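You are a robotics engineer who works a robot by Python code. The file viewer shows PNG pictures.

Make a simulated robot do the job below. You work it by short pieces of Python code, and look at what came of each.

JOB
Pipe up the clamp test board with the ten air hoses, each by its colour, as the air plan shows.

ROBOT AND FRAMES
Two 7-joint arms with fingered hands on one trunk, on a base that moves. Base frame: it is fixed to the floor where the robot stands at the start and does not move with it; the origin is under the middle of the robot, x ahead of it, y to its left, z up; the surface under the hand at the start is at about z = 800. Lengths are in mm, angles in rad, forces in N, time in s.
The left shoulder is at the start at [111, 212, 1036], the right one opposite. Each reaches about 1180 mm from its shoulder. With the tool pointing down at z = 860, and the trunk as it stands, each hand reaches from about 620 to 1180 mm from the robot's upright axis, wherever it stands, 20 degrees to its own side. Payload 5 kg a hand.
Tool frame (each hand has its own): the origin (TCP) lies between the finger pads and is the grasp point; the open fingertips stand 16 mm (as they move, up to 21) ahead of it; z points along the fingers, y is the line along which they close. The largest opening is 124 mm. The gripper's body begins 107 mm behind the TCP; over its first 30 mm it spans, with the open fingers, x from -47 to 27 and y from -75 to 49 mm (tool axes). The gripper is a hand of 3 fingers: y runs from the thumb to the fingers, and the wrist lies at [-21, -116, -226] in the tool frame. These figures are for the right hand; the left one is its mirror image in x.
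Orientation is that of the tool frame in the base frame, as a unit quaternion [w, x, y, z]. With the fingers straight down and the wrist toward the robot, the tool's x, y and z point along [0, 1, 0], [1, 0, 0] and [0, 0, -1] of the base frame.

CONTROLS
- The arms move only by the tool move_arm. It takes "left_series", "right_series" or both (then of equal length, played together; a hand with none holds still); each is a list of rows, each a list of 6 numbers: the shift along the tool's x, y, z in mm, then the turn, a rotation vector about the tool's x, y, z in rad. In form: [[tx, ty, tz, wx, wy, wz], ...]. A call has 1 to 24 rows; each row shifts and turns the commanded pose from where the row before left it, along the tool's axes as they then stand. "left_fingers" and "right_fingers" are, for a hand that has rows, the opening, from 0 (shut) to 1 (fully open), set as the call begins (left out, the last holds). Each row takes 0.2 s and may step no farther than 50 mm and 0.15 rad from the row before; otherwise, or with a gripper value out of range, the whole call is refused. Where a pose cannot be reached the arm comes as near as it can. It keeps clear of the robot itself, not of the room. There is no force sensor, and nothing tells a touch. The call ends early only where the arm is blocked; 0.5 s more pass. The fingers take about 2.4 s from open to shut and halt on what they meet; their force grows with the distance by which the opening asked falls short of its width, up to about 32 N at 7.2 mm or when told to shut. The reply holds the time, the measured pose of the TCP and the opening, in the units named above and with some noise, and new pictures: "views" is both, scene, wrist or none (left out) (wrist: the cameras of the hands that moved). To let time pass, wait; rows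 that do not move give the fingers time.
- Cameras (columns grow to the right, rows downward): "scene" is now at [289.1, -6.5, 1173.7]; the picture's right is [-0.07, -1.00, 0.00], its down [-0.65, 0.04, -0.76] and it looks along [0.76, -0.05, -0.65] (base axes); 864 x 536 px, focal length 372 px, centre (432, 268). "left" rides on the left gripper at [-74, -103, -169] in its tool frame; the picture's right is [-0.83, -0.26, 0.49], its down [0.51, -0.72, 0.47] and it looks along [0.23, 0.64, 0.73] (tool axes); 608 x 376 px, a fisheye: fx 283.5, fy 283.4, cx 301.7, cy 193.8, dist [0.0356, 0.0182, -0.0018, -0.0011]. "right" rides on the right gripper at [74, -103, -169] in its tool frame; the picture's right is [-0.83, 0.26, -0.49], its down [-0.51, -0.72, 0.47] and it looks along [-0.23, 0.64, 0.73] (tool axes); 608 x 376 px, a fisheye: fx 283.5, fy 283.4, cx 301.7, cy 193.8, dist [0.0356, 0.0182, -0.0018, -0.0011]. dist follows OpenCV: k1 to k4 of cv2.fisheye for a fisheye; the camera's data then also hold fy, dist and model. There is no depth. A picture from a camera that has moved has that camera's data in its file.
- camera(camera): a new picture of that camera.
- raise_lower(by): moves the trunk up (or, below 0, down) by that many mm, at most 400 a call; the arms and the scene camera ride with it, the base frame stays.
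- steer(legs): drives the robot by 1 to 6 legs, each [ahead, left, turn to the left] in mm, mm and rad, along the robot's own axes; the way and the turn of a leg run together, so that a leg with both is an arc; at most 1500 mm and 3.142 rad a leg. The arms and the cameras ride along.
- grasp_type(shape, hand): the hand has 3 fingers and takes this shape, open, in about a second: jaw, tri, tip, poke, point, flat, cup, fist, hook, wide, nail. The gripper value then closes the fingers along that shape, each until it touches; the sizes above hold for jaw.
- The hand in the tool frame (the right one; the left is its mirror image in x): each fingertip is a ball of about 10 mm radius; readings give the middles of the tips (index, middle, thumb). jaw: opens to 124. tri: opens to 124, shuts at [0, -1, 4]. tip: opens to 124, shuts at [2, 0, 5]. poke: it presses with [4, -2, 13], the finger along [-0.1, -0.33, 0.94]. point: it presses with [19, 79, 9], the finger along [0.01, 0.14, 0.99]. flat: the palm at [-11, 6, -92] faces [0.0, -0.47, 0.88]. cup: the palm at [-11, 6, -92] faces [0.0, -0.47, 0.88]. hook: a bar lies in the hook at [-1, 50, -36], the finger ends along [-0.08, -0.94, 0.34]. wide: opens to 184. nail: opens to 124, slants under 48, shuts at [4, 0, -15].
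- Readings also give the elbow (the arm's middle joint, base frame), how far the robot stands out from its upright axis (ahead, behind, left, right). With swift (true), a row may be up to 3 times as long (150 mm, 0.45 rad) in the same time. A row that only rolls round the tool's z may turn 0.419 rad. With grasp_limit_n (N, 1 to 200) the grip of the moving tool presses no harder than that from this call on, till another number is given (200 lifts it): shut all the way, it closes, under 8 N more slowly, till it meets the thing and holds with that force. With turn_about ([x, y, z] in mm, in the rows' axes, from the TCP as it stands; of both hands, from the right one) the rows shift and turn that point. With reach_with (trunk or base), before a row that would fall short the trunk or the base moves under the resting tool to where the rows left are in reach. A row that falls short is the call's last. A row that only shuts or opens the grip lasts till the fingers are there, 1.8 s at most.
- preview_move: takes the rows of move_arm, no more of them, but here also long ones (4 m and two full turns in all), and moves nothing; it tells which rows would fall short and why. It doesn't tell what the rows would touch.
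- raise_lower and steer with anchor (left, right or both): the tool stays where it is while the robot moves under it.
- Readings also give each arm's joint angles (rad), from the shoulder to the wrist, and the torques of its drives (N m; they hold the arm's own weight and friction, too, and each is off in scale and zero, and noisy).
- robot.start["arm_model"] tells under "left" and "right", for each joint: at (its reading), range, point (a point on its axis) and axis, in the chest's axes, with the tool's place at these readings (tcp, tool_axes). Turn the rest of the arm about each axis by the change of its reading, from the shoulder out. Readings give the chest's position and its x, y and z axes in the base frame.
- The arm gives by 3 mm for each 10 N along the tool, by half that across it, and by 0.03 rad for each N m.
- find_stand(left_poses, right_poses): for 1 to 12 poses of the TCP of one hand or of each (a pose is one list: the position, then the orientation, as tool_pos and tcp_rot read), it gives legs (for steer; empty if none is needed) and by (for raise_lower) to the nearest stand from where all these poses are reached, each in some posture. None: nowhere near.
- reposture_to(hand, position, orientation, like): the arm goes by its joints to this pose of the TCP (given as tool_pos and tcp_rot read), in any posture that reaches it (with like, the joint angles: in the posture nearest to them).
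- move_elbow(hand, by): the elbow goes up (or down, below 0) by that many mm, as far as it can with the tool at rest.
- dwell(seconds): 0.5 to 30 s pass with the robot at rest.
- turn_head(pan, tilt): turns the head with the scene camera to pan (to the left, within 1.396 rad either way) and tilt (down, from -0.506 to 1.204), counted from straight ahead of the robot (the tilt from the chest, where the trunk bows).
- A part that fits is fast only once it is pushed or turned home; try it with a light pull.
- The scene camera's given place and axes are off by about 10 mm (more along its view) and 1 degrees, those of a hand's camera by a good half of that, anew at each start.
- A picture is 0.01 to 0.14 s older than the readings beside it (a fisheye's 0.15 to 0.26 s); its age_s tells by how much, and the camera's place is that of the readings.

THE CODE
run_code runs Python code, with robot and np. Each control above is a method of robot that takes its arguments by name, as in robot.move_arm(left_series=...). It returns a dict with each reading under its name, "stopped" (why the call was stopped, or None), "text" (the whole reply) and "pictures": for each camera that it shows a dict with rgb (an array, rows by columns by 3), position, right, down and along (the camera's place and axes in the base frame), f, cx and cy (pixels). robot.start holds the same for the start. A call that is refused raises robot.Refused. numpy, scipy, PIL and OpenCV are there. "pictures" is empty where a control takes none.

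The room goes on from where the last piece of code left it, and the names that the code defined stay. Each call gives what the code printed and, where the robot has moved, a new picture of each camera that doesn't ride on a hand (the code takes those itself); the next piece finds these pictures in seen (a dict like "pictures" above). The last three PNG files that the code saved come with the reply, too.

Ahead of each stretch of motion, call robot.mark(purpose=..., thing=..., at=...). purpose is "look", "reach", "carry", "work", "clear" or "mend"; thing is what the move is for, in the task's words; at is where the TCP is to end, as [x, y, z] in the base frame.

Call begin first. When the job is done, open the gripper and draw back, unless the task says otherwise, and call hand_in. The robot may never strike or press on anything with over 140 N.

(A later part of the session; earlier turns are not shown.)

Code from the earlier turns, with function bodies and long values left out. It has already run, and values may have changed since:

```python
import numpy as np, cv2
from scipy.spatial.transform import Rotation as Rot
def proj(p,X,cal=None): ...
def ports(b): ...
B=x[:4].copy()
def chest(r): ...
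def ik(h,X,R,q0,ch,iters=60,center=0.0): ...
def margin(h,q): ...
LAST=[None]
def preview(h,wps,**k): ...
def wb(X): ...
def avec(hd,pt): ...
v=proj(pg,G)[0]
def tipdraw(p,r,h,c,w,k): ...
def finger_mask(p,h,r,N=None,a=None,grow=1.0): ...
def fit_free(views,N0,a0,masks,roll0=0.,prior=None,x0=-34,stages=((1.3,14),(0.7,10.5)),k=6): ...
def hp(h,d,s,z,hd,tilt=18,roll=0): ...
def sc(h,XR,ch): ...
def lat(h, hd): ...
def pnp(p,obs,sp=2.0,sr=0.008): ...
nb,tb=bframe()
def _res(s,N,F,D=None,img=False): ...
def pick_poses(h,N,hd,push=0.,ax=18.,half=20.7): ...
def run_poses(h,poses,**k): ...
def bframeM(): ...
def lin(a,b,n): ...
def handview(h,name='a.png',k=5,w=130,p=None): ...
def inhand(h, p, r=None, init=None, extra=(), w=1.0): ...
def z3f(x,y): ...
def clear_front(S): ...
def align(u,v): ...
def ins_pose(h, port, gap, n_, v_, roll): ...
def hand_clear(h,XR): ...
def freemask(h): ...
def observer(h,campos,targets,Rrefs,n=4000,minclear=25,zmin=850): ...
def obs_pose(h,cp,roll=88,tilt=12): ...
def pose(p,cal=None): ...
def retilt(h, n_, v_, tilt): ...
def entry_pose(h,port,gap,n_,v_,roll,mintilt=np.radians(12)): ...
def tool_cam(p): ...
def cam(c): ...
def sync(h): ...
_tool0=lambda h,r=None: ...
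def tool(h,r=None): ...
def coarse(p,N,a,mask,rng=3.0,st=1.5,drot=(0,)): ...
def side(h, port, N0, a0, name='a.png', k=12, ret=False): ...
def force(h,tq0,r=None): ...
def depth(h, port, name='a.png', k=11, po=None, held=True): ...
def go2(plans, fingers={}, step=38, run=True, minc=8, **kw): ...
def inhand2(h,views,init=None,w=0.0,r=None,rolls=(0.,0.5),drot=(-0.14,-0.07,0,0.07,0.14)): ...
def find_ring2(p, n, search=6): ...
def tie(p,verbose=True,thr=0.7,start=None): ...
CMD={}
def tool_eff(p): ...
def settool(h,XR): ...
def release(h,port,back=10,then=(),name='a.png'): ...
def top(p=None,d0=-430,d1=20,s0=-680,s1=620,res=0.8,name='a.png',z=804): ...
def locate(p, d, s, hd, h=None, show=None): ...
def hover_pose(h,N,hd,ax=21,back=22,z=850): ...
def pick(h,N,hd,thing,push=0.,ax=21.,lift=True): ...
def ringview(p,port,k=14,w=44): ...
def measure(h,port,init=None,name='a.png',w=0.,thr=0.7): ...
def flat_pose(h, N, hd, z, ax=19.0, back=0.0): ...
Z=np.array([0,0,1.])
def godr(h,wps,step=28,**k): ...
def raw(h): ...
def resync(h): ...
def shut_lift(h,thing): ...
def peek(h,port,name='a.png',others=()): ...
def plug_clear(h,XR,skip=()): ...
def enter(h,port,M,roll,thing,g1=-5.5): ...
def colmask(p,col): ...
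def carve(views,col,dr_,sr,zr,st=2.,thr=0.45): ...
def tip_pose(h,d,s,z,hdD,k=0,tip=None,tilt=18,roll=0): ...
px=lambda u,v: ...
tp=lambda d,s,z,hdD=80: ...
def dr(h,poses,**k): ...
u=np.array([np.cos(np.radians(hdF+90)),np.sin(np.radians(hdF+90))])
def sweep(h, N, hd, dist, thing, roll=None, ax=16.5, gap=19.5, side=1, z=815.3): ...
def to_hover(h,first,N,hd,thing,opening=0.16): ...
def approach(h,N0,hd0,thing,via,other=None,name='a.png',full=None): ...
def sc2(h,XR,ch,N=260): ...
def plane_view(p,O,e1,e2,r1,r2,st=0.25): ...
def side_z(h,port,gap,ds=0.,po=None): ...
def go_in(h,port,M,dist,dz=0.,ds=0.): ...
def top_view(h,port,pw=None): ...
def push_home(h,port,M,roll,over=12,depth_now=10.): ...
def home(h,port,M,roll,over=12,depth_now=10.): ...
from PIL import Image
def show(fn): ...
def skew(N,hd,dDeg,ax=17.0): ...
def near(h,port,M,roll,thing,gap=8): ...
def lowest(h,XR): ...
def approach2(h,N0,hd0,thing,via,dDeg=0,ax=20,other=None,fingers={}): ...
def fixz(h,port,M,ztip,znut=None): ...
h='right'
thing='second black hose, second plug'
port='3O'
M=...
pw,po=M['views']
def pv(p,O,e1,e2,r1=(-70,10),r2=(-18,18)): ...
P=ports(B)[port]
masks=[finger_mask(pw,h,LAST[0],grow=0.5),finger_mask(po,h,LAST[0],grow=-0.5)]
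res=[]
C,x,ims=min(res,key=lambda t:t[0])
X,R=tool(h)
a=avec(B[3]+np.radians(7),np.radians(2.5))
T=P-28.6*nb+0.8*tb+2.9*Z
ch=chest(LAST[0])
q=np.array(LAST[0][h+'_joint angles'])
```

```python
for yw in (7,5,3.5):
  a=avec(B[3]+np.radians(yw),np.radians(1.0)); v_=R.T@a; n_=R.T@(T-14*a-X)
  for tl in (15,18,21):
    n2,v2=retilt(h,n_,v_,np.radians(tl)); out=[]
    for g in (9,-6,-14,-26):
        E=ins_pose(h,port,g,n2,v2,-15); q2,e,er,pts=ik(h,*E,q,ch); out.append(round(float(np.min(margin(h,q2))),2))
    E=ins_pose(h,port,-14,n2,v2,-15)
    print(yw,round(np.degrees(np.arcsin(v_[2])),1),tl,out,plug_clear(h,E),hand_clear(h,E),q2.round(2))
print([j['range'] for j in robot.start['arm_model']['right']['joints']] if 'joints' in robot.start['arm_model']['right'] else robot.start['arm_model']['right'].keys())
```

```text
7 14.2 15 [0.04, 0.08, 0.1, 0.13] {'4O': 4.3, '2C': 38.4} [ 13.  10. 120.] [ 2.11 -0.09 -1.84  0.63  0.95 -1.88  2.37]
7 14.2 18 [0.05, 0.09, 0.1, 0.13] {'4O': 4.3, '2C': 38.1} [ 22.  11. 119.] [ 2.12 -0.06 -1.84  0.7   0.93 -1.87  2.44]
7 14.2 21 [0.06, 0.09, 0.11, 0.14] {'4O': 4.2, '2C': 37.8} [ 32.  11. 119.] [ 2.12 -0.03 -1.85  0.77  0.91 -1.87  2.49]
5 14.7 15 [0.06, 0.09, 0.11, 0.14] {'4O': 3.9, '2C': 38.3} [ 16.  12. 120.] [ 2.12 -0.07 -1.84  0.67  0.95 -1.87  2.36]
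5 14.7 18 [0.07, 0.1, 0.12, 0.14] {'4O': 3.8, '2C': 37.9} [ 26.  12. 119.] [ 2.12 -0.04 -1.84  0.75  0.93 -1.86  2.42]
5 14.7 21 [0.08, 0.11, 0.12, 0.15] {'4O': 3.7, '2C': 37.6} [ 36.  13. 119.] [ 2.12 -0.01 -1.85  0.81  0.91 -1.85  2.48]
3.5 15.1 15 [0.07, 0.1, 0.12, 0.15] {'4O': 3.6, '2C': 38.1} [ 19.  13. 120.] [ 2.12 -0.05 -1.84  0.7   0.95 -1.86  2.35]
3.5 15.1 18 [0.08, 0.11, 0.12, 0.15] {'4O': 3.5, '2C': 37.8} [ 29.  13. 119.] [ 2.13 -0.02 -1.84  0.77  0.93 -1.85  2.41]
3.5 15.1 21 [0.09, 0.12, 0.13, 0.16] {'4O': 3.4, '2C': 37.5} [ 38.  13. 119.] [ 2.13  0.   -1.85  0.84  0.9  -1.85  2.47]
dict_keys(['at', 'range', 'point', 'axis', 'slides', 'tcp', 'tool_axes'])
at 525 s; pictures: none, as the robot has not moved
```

```python
import types
def with_tilt(tl):
    c=push_home.__code__
    cs=tuple(tl if (type(k) is int and k==15) else k for k in c.co_consts)
    return types.FunctionType(c.replace(co_consts=cs),globals(),'ph',push_home.__defaults__)
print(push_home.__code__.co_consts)
a=avec(B[3]+np.radians(6),np.radians(0.5)); M['v']=R.T@a; M['n']=R.T@(T-14*a-X); roll=-17
def near2(h,port,M,roll,thing,gap=9):
    M['thing']=thing
    E=entry_pose(h,port,gap,M['n'],M['v'],roll)
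    robot.mark(purpose='carry',thing=thing+' into '+port,at=entry_pose(h,port,-6,M['n'],M['v'],roll)[0].tolist())
    k=max(2,int(np.ceil(Rot.from_matrix(CMD[h][1].T@E[1]).magnitude()/0.07)),int(np.ceil(np.linalg.norm(E[0]-CMD[h][0])/14)))
    dr(h,lin(CMD[h],E,k))
    return views2(h,port)
def views2(h,port,name='a.png'):
    o='left' if h=='right' else 'right'
    pw=cam(h); po=cam(o); print('rings',len(tie(pw,verbose=False)),len(tie(po,verbose=False)),'cams',wb(pose(pw)[0]).round(),wb(pose(po)[0]).round())
    P=ports(B)[port]
    Image.fromarray(np.vstack([pv(po,P,nb,Z),pv(pw,P,nb,tb)])).save(name)
    return pw,po
pw,po=near2(h,port,M,roll,thing)
```

```text
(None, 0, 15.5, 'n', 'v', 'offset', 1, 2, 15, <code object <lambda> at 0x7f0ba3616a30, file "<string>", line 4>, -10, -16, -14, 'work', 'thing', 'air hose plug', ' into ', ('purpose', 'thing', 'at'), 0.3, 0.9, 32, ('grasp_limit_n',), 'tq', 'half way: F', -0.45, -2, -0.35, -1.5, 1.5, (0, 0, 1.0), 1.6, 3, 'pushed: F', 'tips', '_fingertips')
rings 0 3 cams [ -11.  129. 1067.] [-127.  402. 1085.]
at 526 s; pictures: scene, a.png
```

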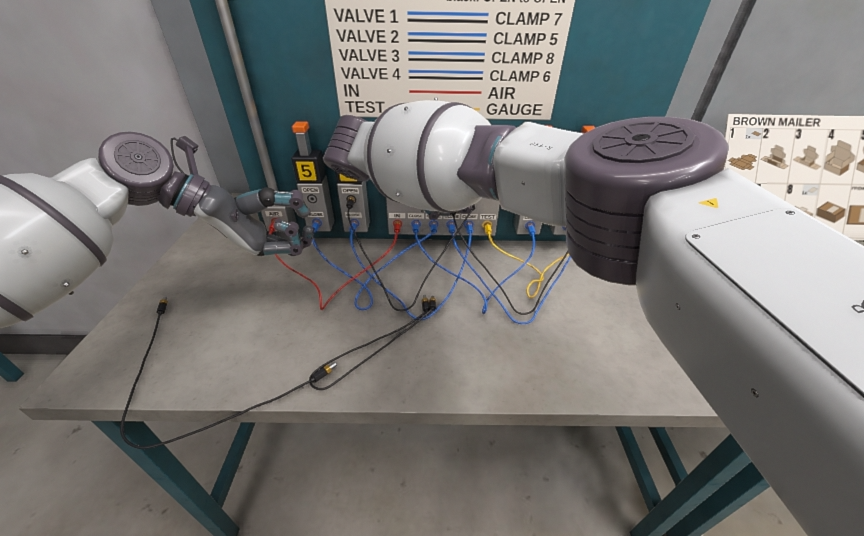

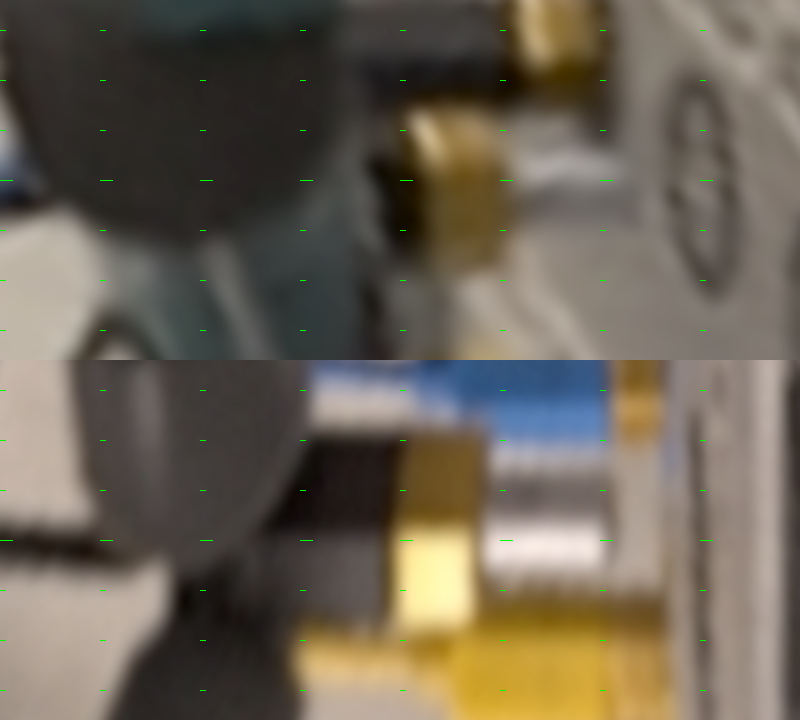

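```python
I,dd,ss=plane_view(pw,P,nb,tb,(-35,12),(-70,70))
im=np.clip(I,0,255).astype(np.uint8)[::-1]
im=cv2.resize(im,None,fx=2.5,fy=2.5).transpose(1,0,2).copy()
for s in range(-70,71,10):
    x=int((70-s)*10); cv2.line(im,(x,440),(x,470),(0,255,0),1); cv2.putText(im,str(s),(x+2,465),0,0.45,(0,255,0),1)
Image.fromarray(im).save('a.png')
u,v=proj(pw,P); Image.fromarray(cv2.resize(pw['rgb'][int(v)-70:int(v)+70,int(u)-70:int(u)+70],None,fx=7,fy=7,interpolation=cv2.INTER_CUBIC)).save('b.png')
```

```text
Traceback (most recent call last):
  File "code270", line 7, in <module>
    u,v=proj(pw,P); Image.fromarray(cv2.resize(pw['rgb'][int(v)-70:int(v)+70,int(u)-70:int(u)+70],None,fx=7,fy=7,interpolation=cv2.INTER_CUBIC)).save('b.png')
    ^^^
ValueError: not enough values to unpack (expected 2, got 1)
at 526 s; pictures: a.png
```

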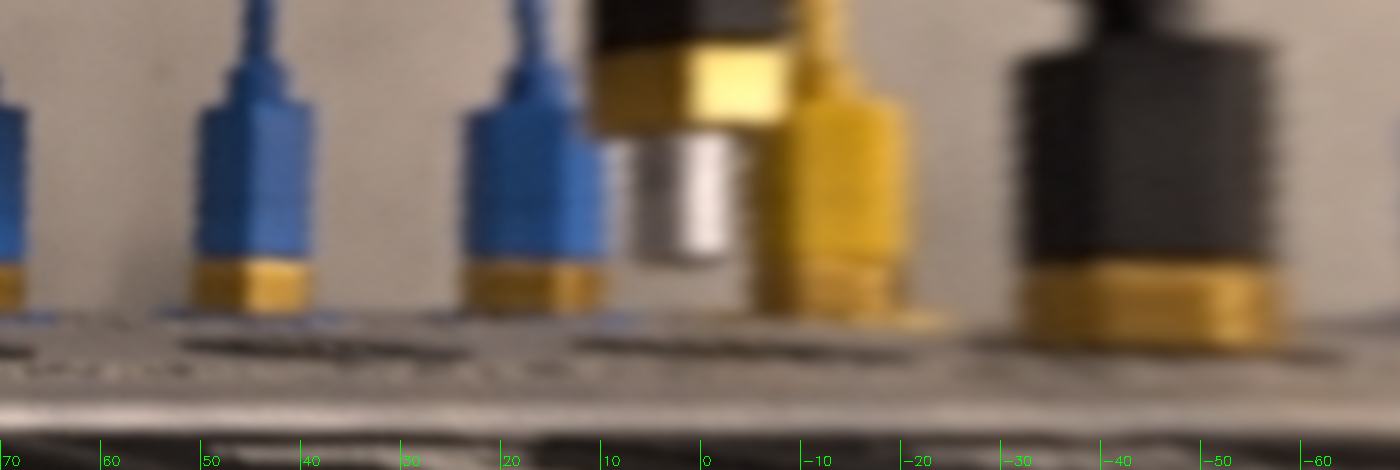

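```python
pw0,po0=M['views']
def untied(p):
    q_=dict(p); q_.pop('cal',None); return q_
print('cal0',pw0.get('cal'), 'cal now',pw.get('cal'))
for nm,p_ in (('before tied',pw0),('before raw',untied(pw0)),('now raw',pw)):
    Xc,Rc=tool_cam(p_) if nm!='before tied' else tool_eff(p_)
    print(nm,(bframeM()@(Xc+Rc@(M['n']+14*M['v'])-P)).round(1), 'cam',wb(pose(p_)[0]).round(1))
Xr,Rr=LAST[0][h+'_raw']; print('raw now',(bframeM()@(Xr+Rr@(M['n']+14*M['v'])-P)).round(1),'cmd',(bframeM()@(CMD[h][0]+CMD[h][1]@(M['n']+14*M['v'])-P)).round(1))
show(tool_cam); show(tool_eff); show(pose); show(dr)
def strip(p):
    I,dd,ss=plane_view(p,P,nb,tb,(-50,12),(-70,70))
    im=np.clip(I,0,255).astype(np.uint8)[::-1]
    im=cv2.resize(im,None,fx=2.5,fy=2.5).transpose(1,0,2).copy()
    for s in range(-70,71,10):
        x=int((70-s)*10); cv2.line(im,(x,590),(x,620),(0,255,0),1); cv2.putText(im,str(s),(x+2,615),0,0.45,(0,255,0),1)
    return im
Image.fromarray(np.vstack([strip(pw0),strip(untied(pw0))])).save('a.png')
```

```text
cal0 [-3.77  1.76  8.11 -0.    0.02  0.02] cal now None
before tied [-28.6   0.8   2.9] cam [ -44.9  118.7 1071.2]
before raw [-28.1   4.1   6. ] cam [ -46.   122.6 1073.4]
now raw [-7.5  6.   3.1] cam [ -10.7  128.9 1067. ]
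raw now [-8.9  3.5  1.5] cmd [-9.  0.  0.]
tool_cam : p 'name' [] =h camR p () NOM h [] 1 [] T @ =R, p 'position' [] R NOM h [] 0 [] @ - R RET 

tool_eff : p 'name' [] =h pose p () =o, Rc CAL h [] =c, Rc Rot from_rotvec c 3 None [] () as_matrix () T @ =Rn, o Rn, c None 3 [] @ - =on Rn NOM h [] 1 [] T @ =R, on R NOM h [] 0 [] @ - R RET 

pose : cal ? cal p get 'cal' CAL p 'name' [] [] () =c camR p () =R np array p 'position' [] float () R, c None 3 [] @ + R Rot from_rotvec c 3 6 [] () as_matrix () @ RET 

dr : rows_of CMD h [] poses () =rows robot preview_move () h '_series' + rows () 'text' [] =t t startswith 'every' () ? RuntimeError 'would fall short: ' t None 400 [] + () upd robot move_arm () h '_series' + rows k () () =r, poses -1 [] CMD h _tool0 h, r () r, h '_raw' + r 'stopped' [] ? print 'STOPPED' r 'stopped' [] () r, h '_raw' + [] CMD h settool h CMD h [] () r RET
at 526 s; pictures: a.png
```

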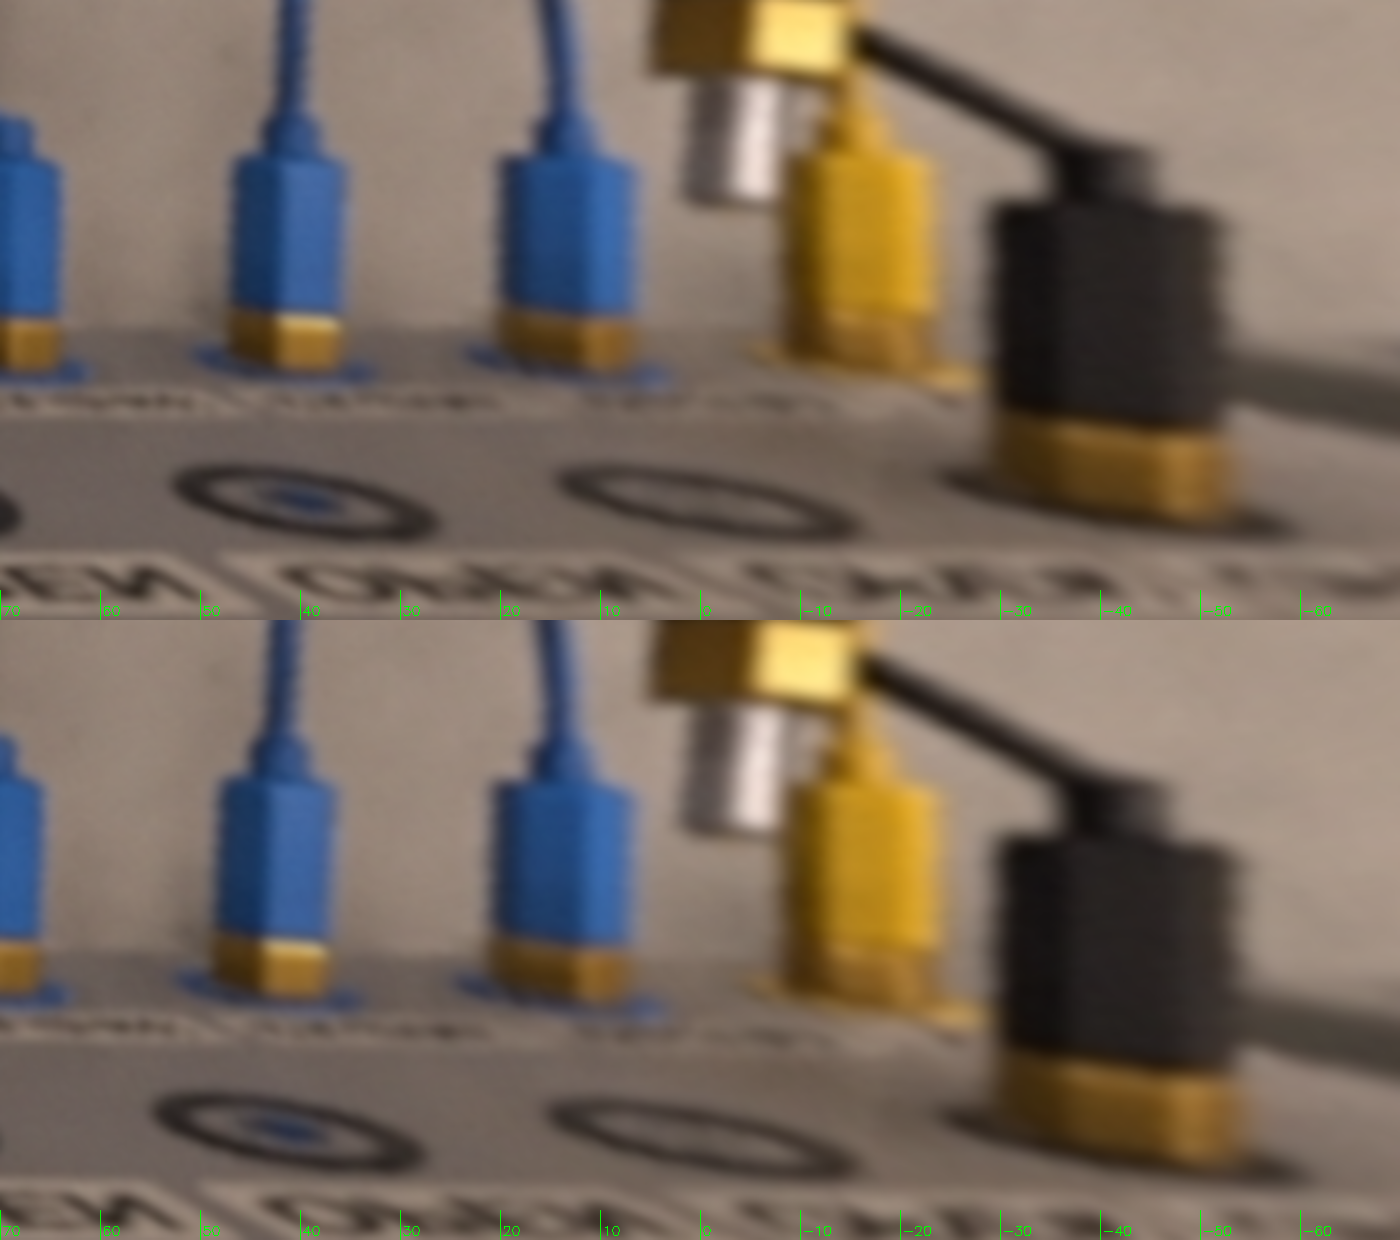

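```python
pw,po=views2(h,port)
Xc,Rc=tool_cam(pw); print((bframeM()@(Xc+Rc@(M['n']+14*M['v'])-P)).round(1))
Image.fromarray(strip(pw)).save('b.png')
```

```text
rings 0 3 cams [ -11.  129. 1067.] [-127.  402. 1085.]
[-7.6  5.6  3.2]
at 526 s; pictures: a.png, b.png
```

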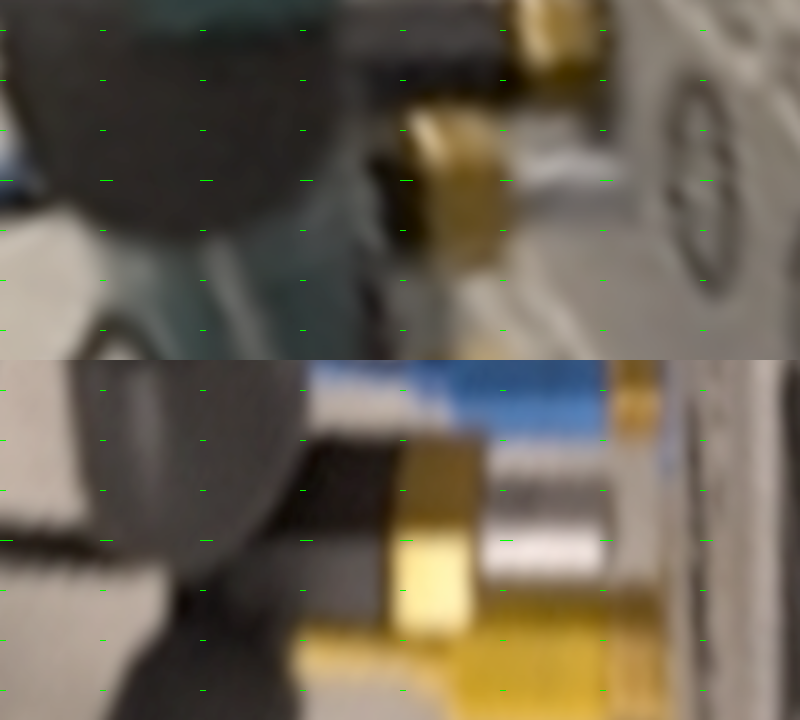

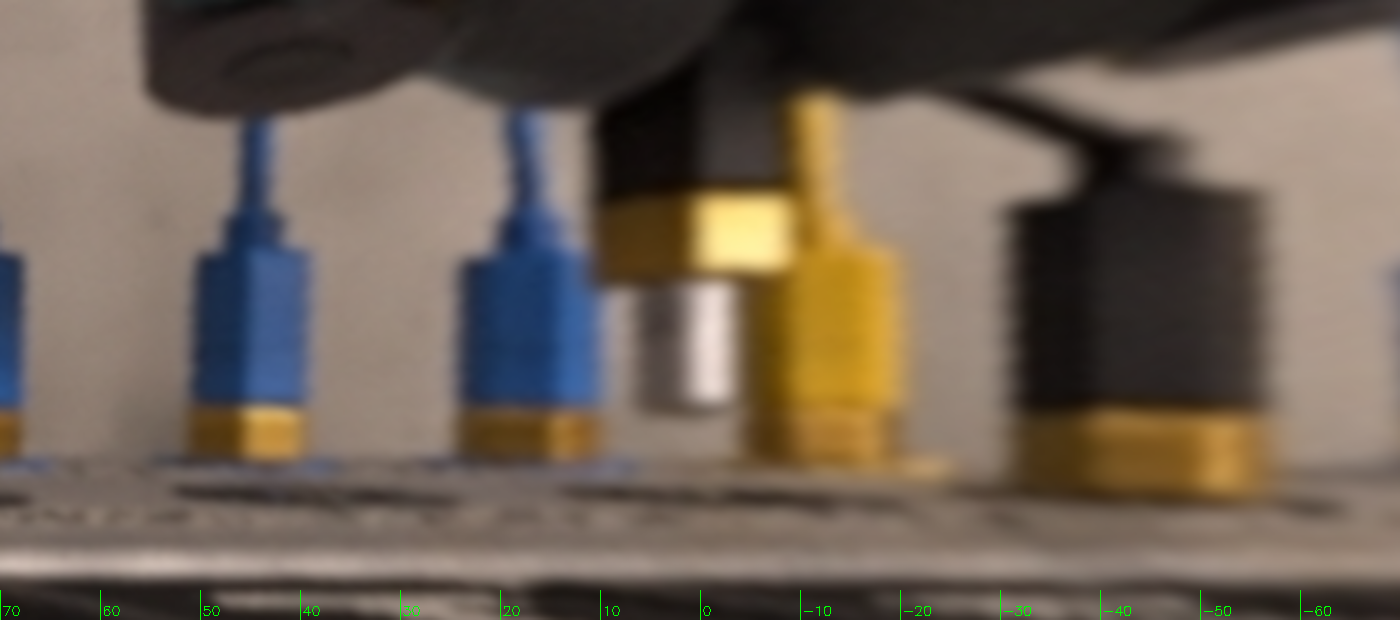

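```python
X,R=CMD[h]
dr(h,lin(CMD[h],(X-3.6*tb-0.9*Z+3.0*nb,R),2))
import time; time.sleep(0.4)
pw,po=views2(h,port)
Xc,Rc=tool_cam(pw); print((bframeM()@(Xc+Rc@(M['n']+14*M['v'])-P)).round(1))
Image.fromarray(strip(pw)).save('b.png')
```

```text
rings 0 4 cams [  -8.  125. 1062.] [-128.  402. 1085.]
[-4.8  1.2  0.1]
at 527 s; pictures: scene, a.png, b.png
```

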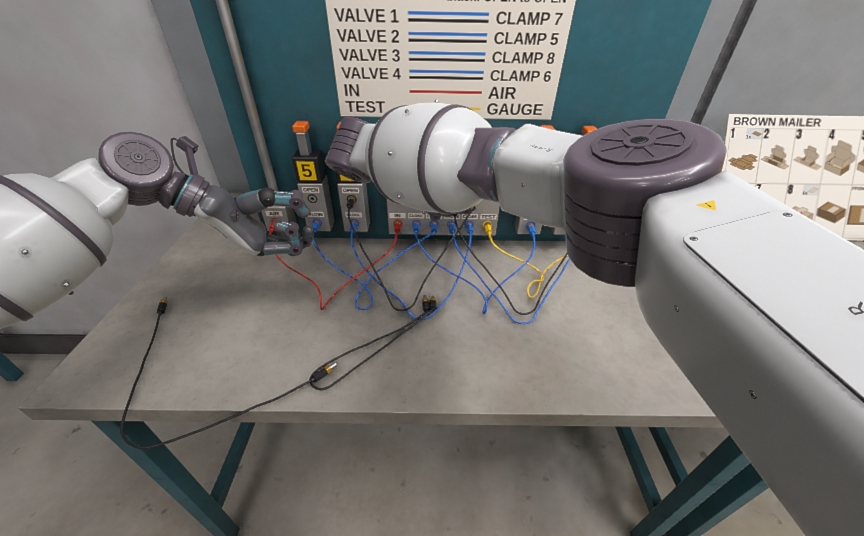

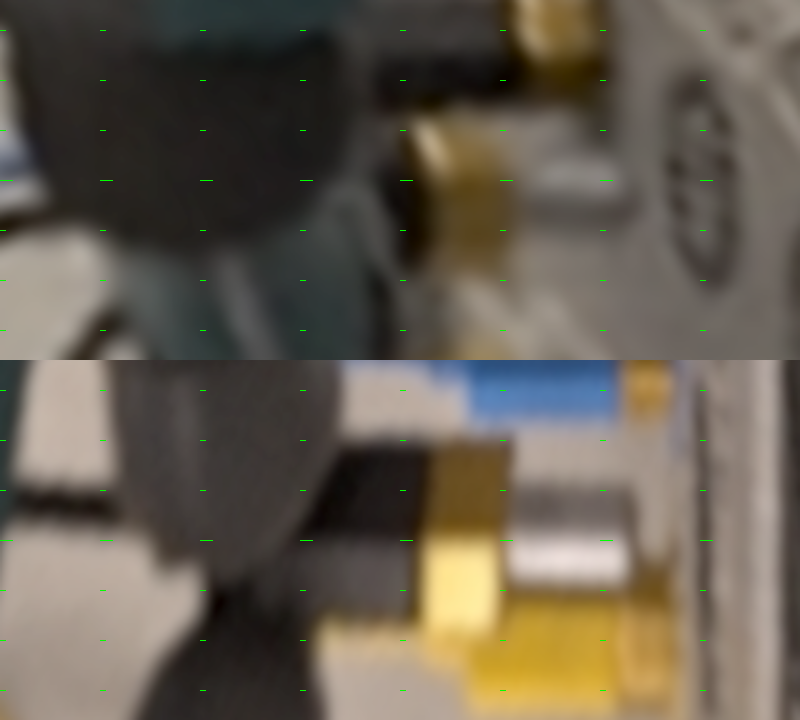

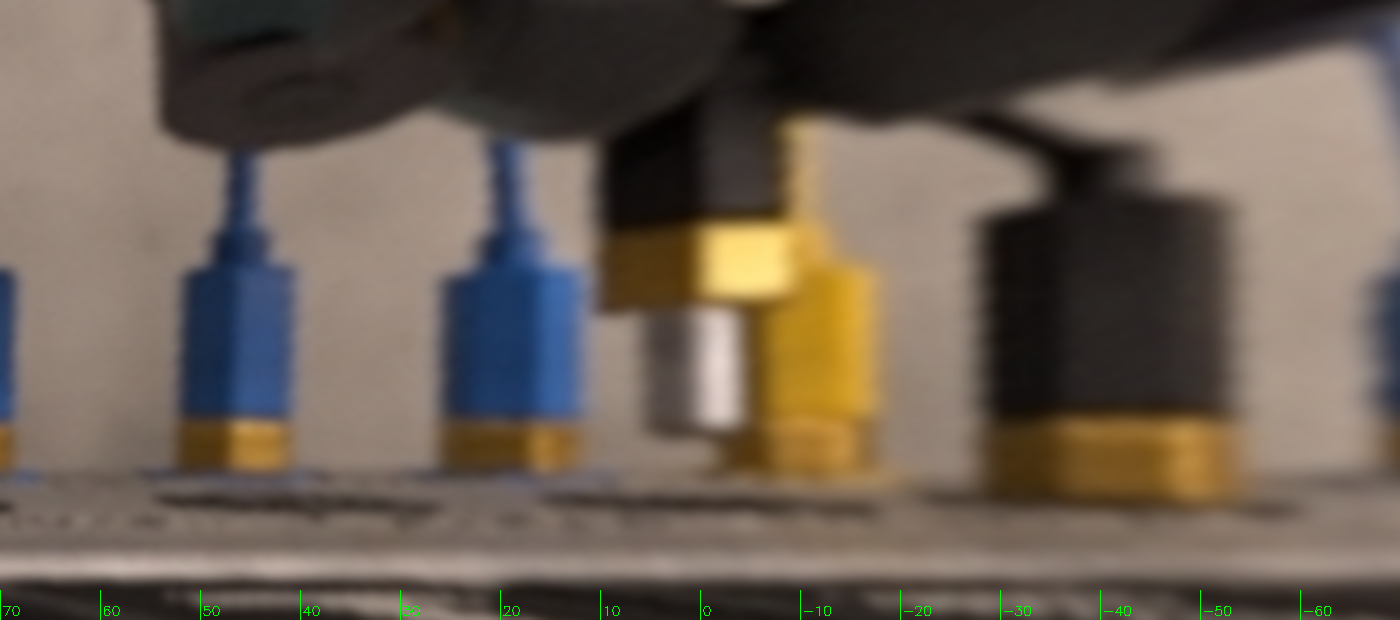

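```python
F,d=go_in(h,port,M,12,dz=0.5,ds=0.0)
pw,po=views2(h,port,'b.png')
```

```text
entered: F [ 9.5 -1.  -0.9]
  depth: nut 0.5 mm before the face, pitch -3, cost 1.29
rings 0 4 cams [  -0.  125. 1063.] [-128.  402. 1086.]
at 528 s; pictures: scene, a.png, b.png
```

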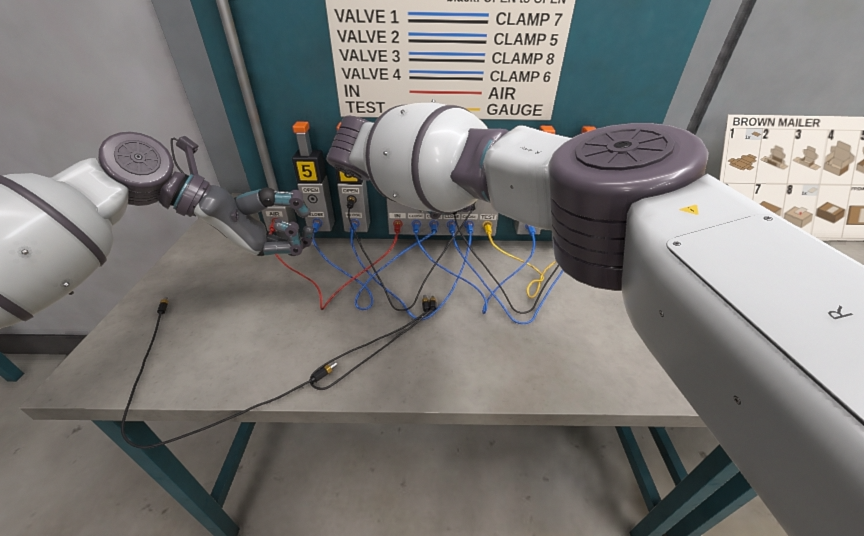

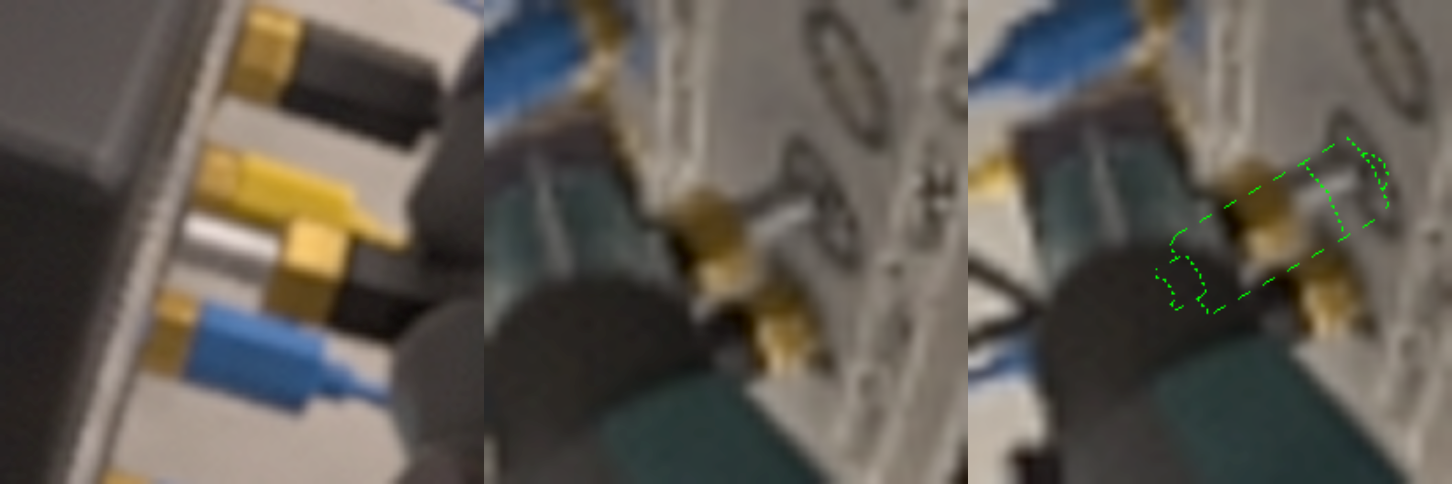

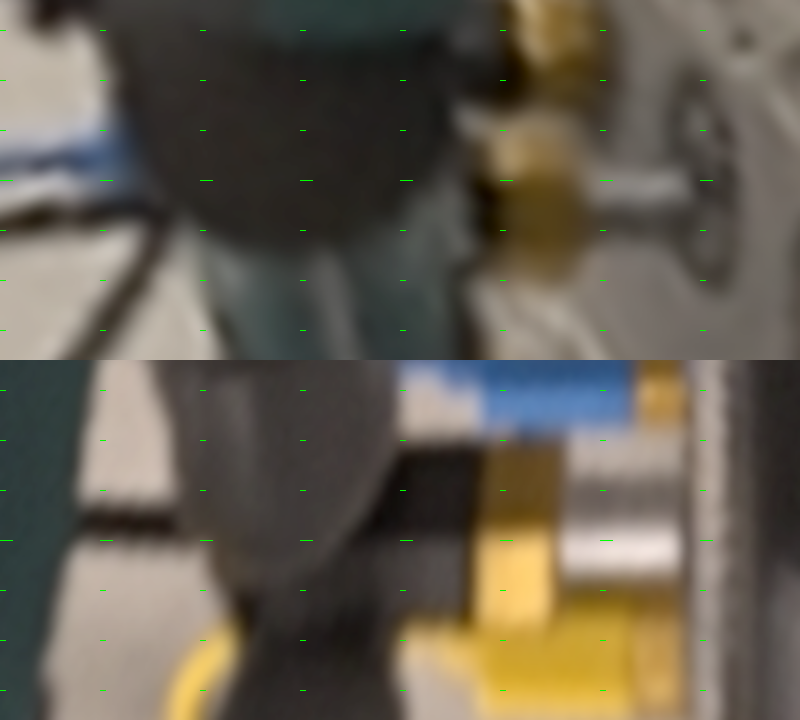

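```python
Image.fromarray(strip(pw)).save('b.png')
Xc,Rc=tool_cam(pw); print((bframeM()@(Xc+Rc@(M['n']+14*M['v'])-P)).round(1), LAST[0][h+'_fingertips'], LAST[0][h+'_joint angles'])
```

```text
[3.2 1.1 0.2] [[6.2, 12.0, -13.8], [-11.6, -2.8, -71.0], [0.1, -12.9, -17.9]] [2.121, -0.023, -1.838, 0.806, 0.934, -1.941, 2.429]
at 528 s; pictures: b.png
```

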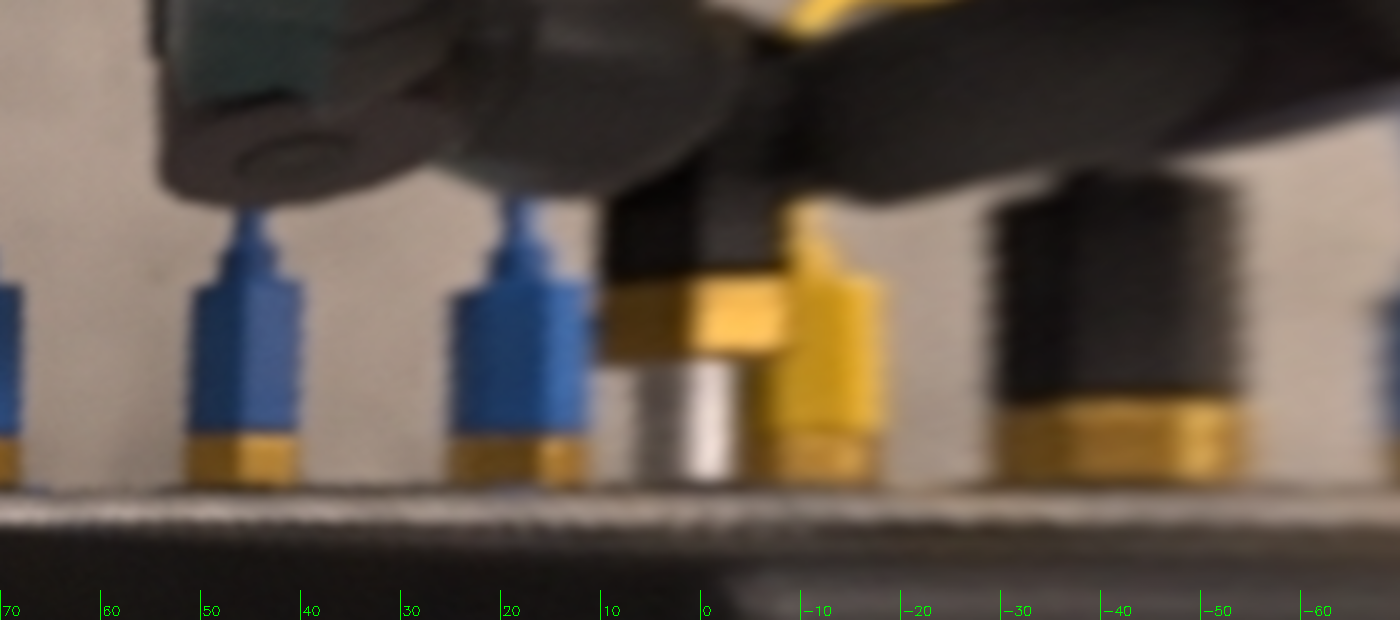

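```python
X,R=CMD[h]
robot.mark(purpose='mend',thing=thing+' into 3O',at=(X+2.0*Z).tolist())
dr(h,[(X-6.5*nb,R),(X-6.5*nb+2.0*Z,R)])
time.sleep(0.4)
pw,po=views2(h,port); Image.fromarray(strip(pw)).save('b.png'); print(force(h,M['tq']).round(1))
```

```text
rings 0 4 cams [  -4.  125. 1065.] [-128.  402. 1086.]
[-0.8 -0.5 -0.5]
at 529 s; pictures: scene, a.png, b.png
```

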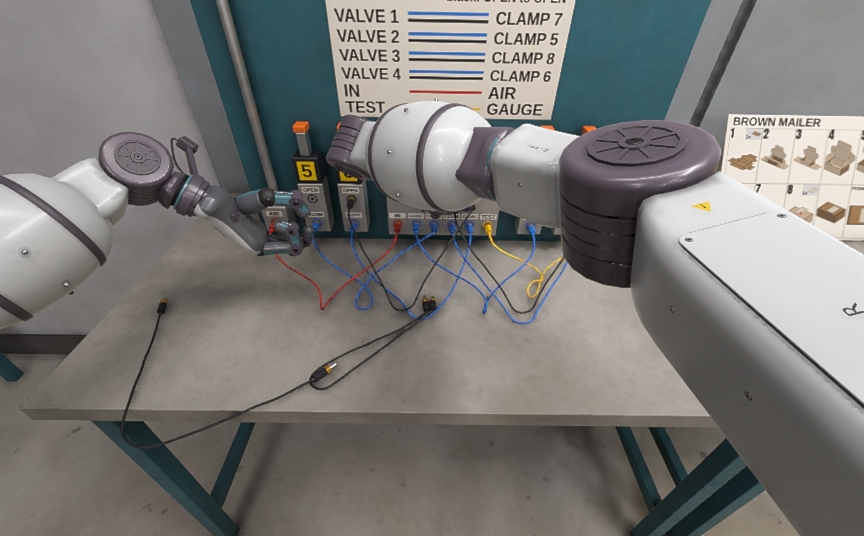

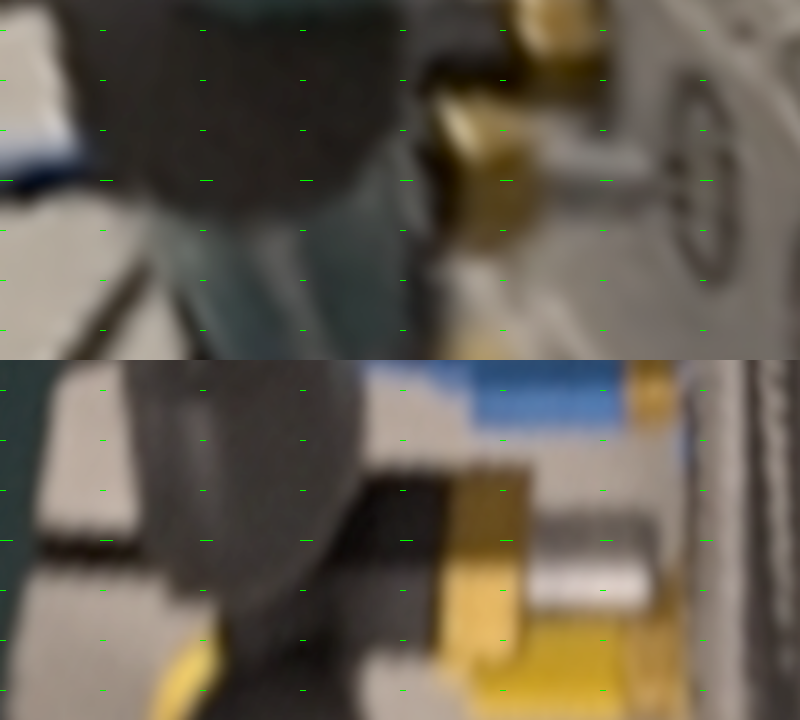

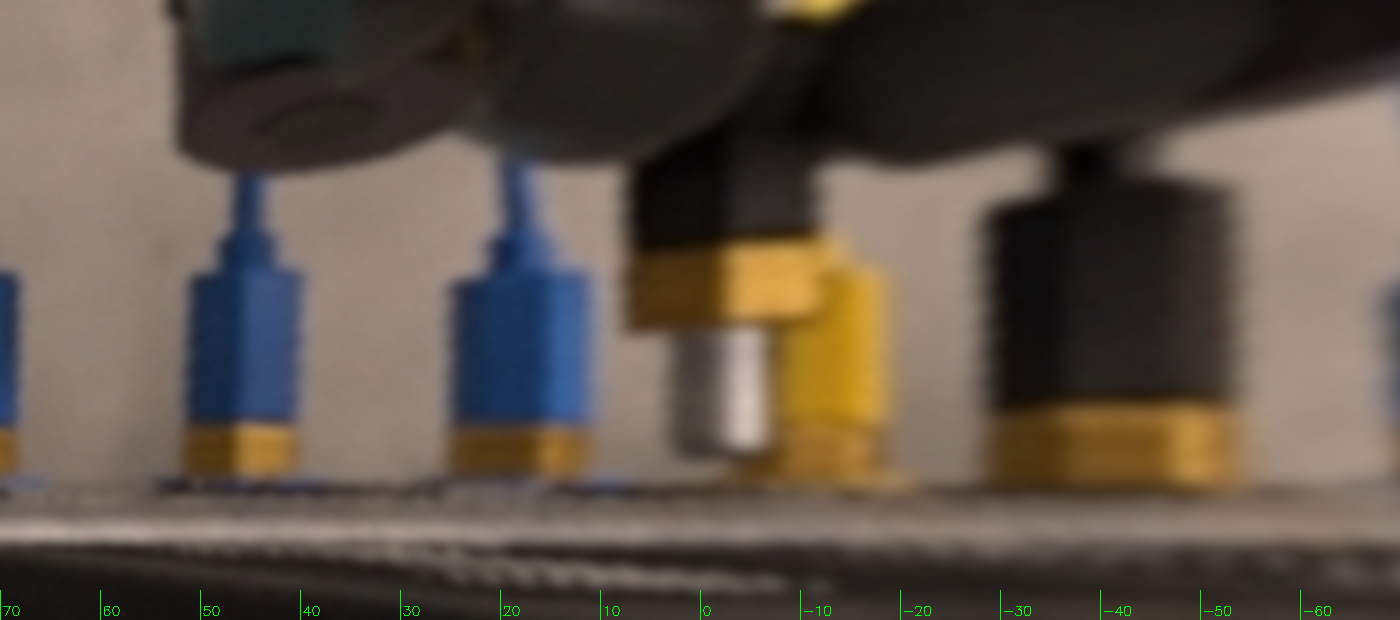

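```python
X,R=CMD[h]
robot.mark(purpose='work',thing=thing+' into 3O',at=(X+8*nb).tolist())
dr(h,lin((X+0.5*tb+0.3*Z,R),(X+0.5*tb+0.3*Z+8*nb,R),3))
print(force(h,M['tq']).round(1))
pw,po=views2(h,port); Image.fromarray(strip(pw)).save('b.png')
```

```text
[11.3  0.2 -2.2]
rings 0 3 cams [   2.  127. 1065.] [-129.  401. 1086.]
at 530 s; pictures: scene, a.png, b.png
```

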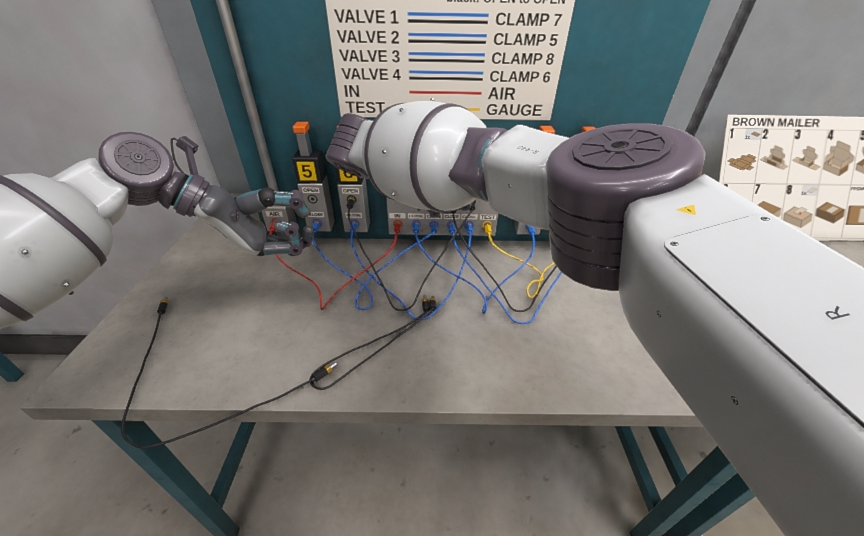

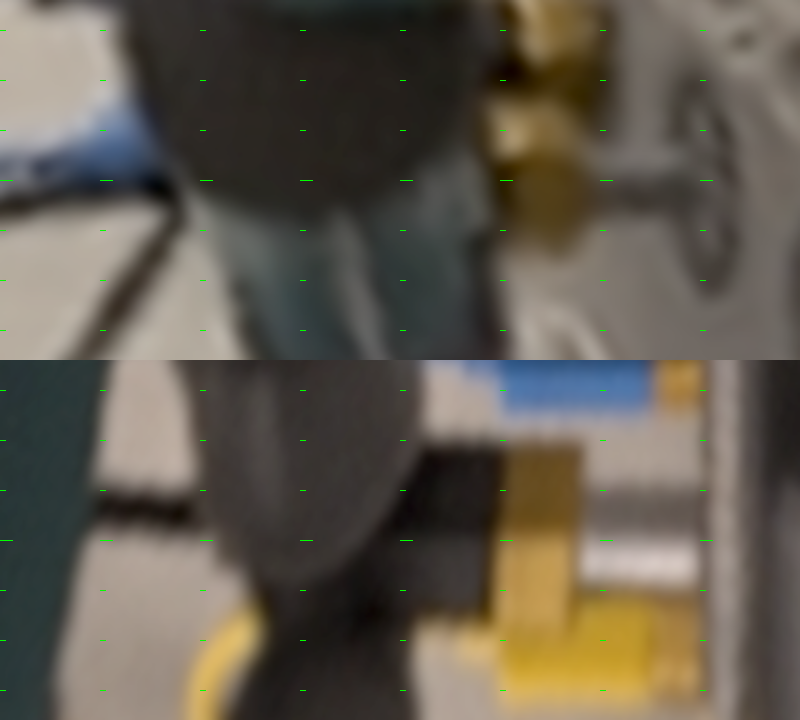

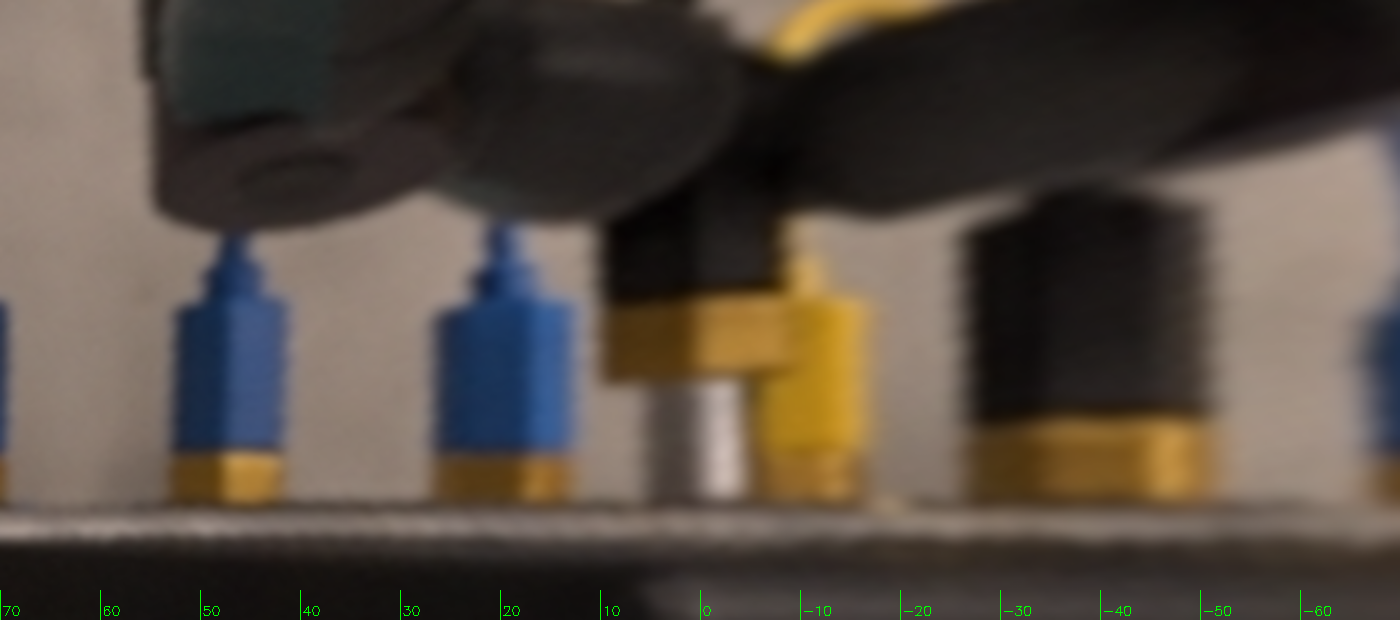

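```python
X,R=CMD[h]; dv=1.9*tb+0.5*Z
robot.mark(purpose='mend',thing=thing+' into 3O',at=(X+dv).tolist())
dr(h,[(X-5.5*nb,R),(X-5.5*nb+dv,R),(X-3*nb+dv,R),(X-0.5*nb+dv,R)])
print(force(h,M['tq']).round(1),LAST[0][h+'_fingertips'])
pw,po=views2(h,port); Image.fromarray(strip(pw)).save('b.png')
```

```text
[ 9.5 -0.3 -0.9] [[6.0, 11.0, -14.0], [-11.6, -2.8, -71.0], [1.3, -14.0, -15.8]]
rings 0 4 cams [   1.  128. 1067.] [-129.  402. 1086.]
at 531 s; pictures: scene, a.png, b.png
```

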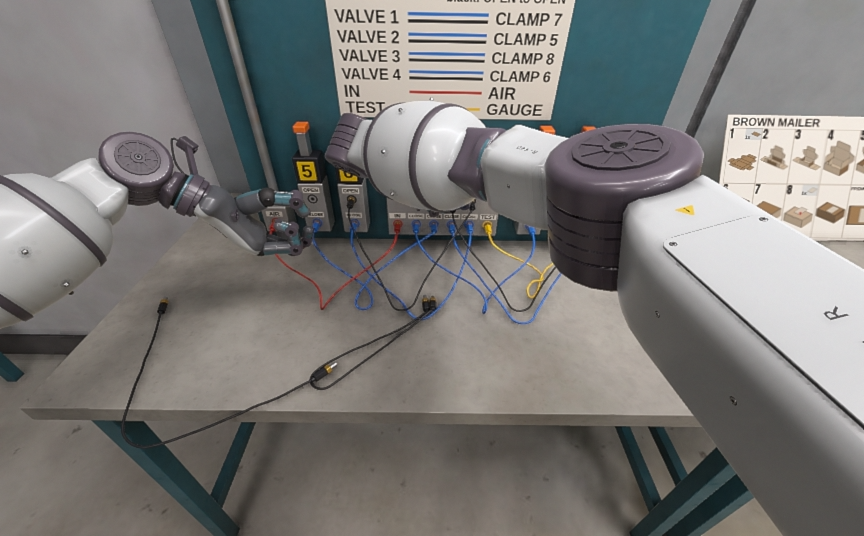

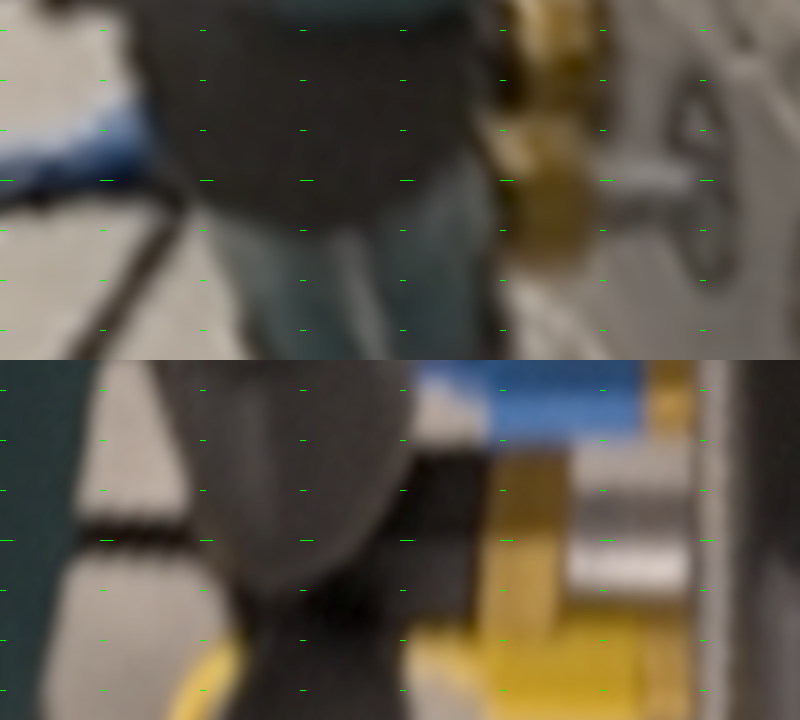

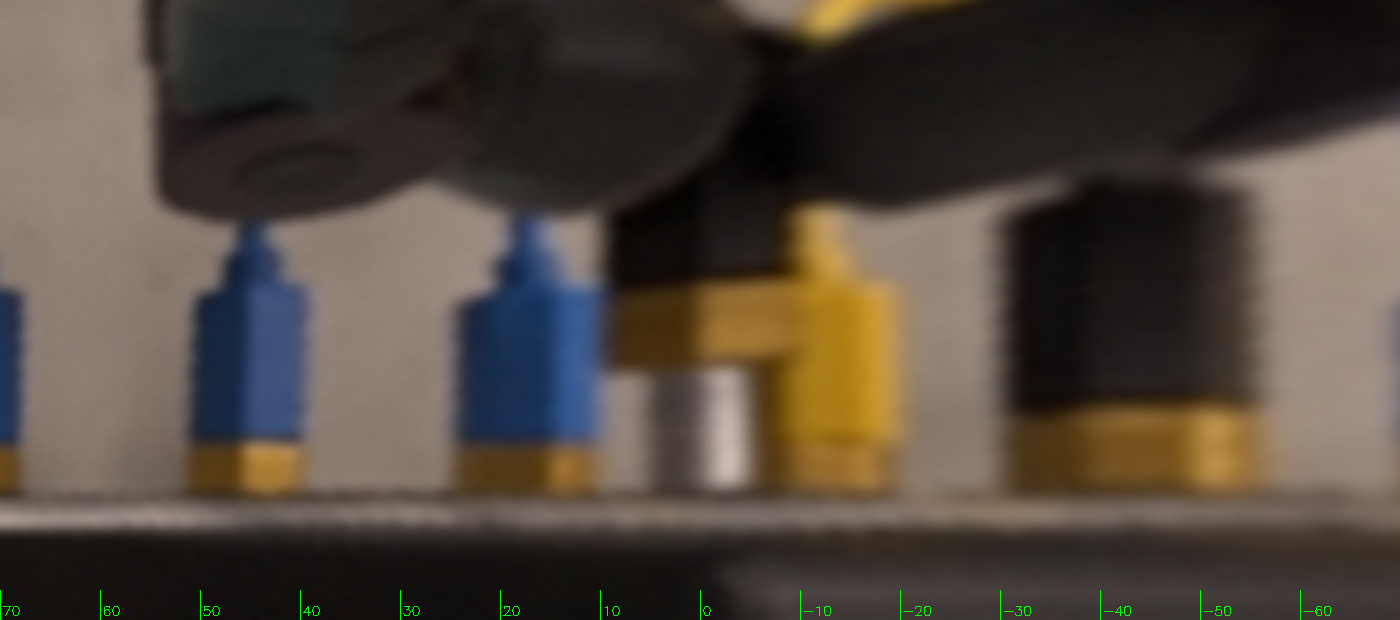

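```python
X,R=CMD[h]
robot.mark(purpose='work',thing=thing+' into 3O',at=(X-3.5*tb).tolist())
dr(h,[(X-2.2*nb-0.8*tb,R),(X-2.2*nb-2.2*tb,R),(X-2.2*nb-3.6*tb,R)])
print(force(h,M['tq']).round(1),LAST[0][h+'_fingertips'])
pw,po=views2(h,port); Image.fromarray(strip(pw)).save('b.png')
```

```text
[ 3.3 -1.1  0.1] [[6.0, 11.0, -14.0], [-11.6, -2.8, -71.0], [1.9, -15.5, -15.6]]
rings 0 4 cams [   0.  125. 1066.] [-127.  402. 1086.]
at 532 s; pictures: scene, a.png, b.png
```

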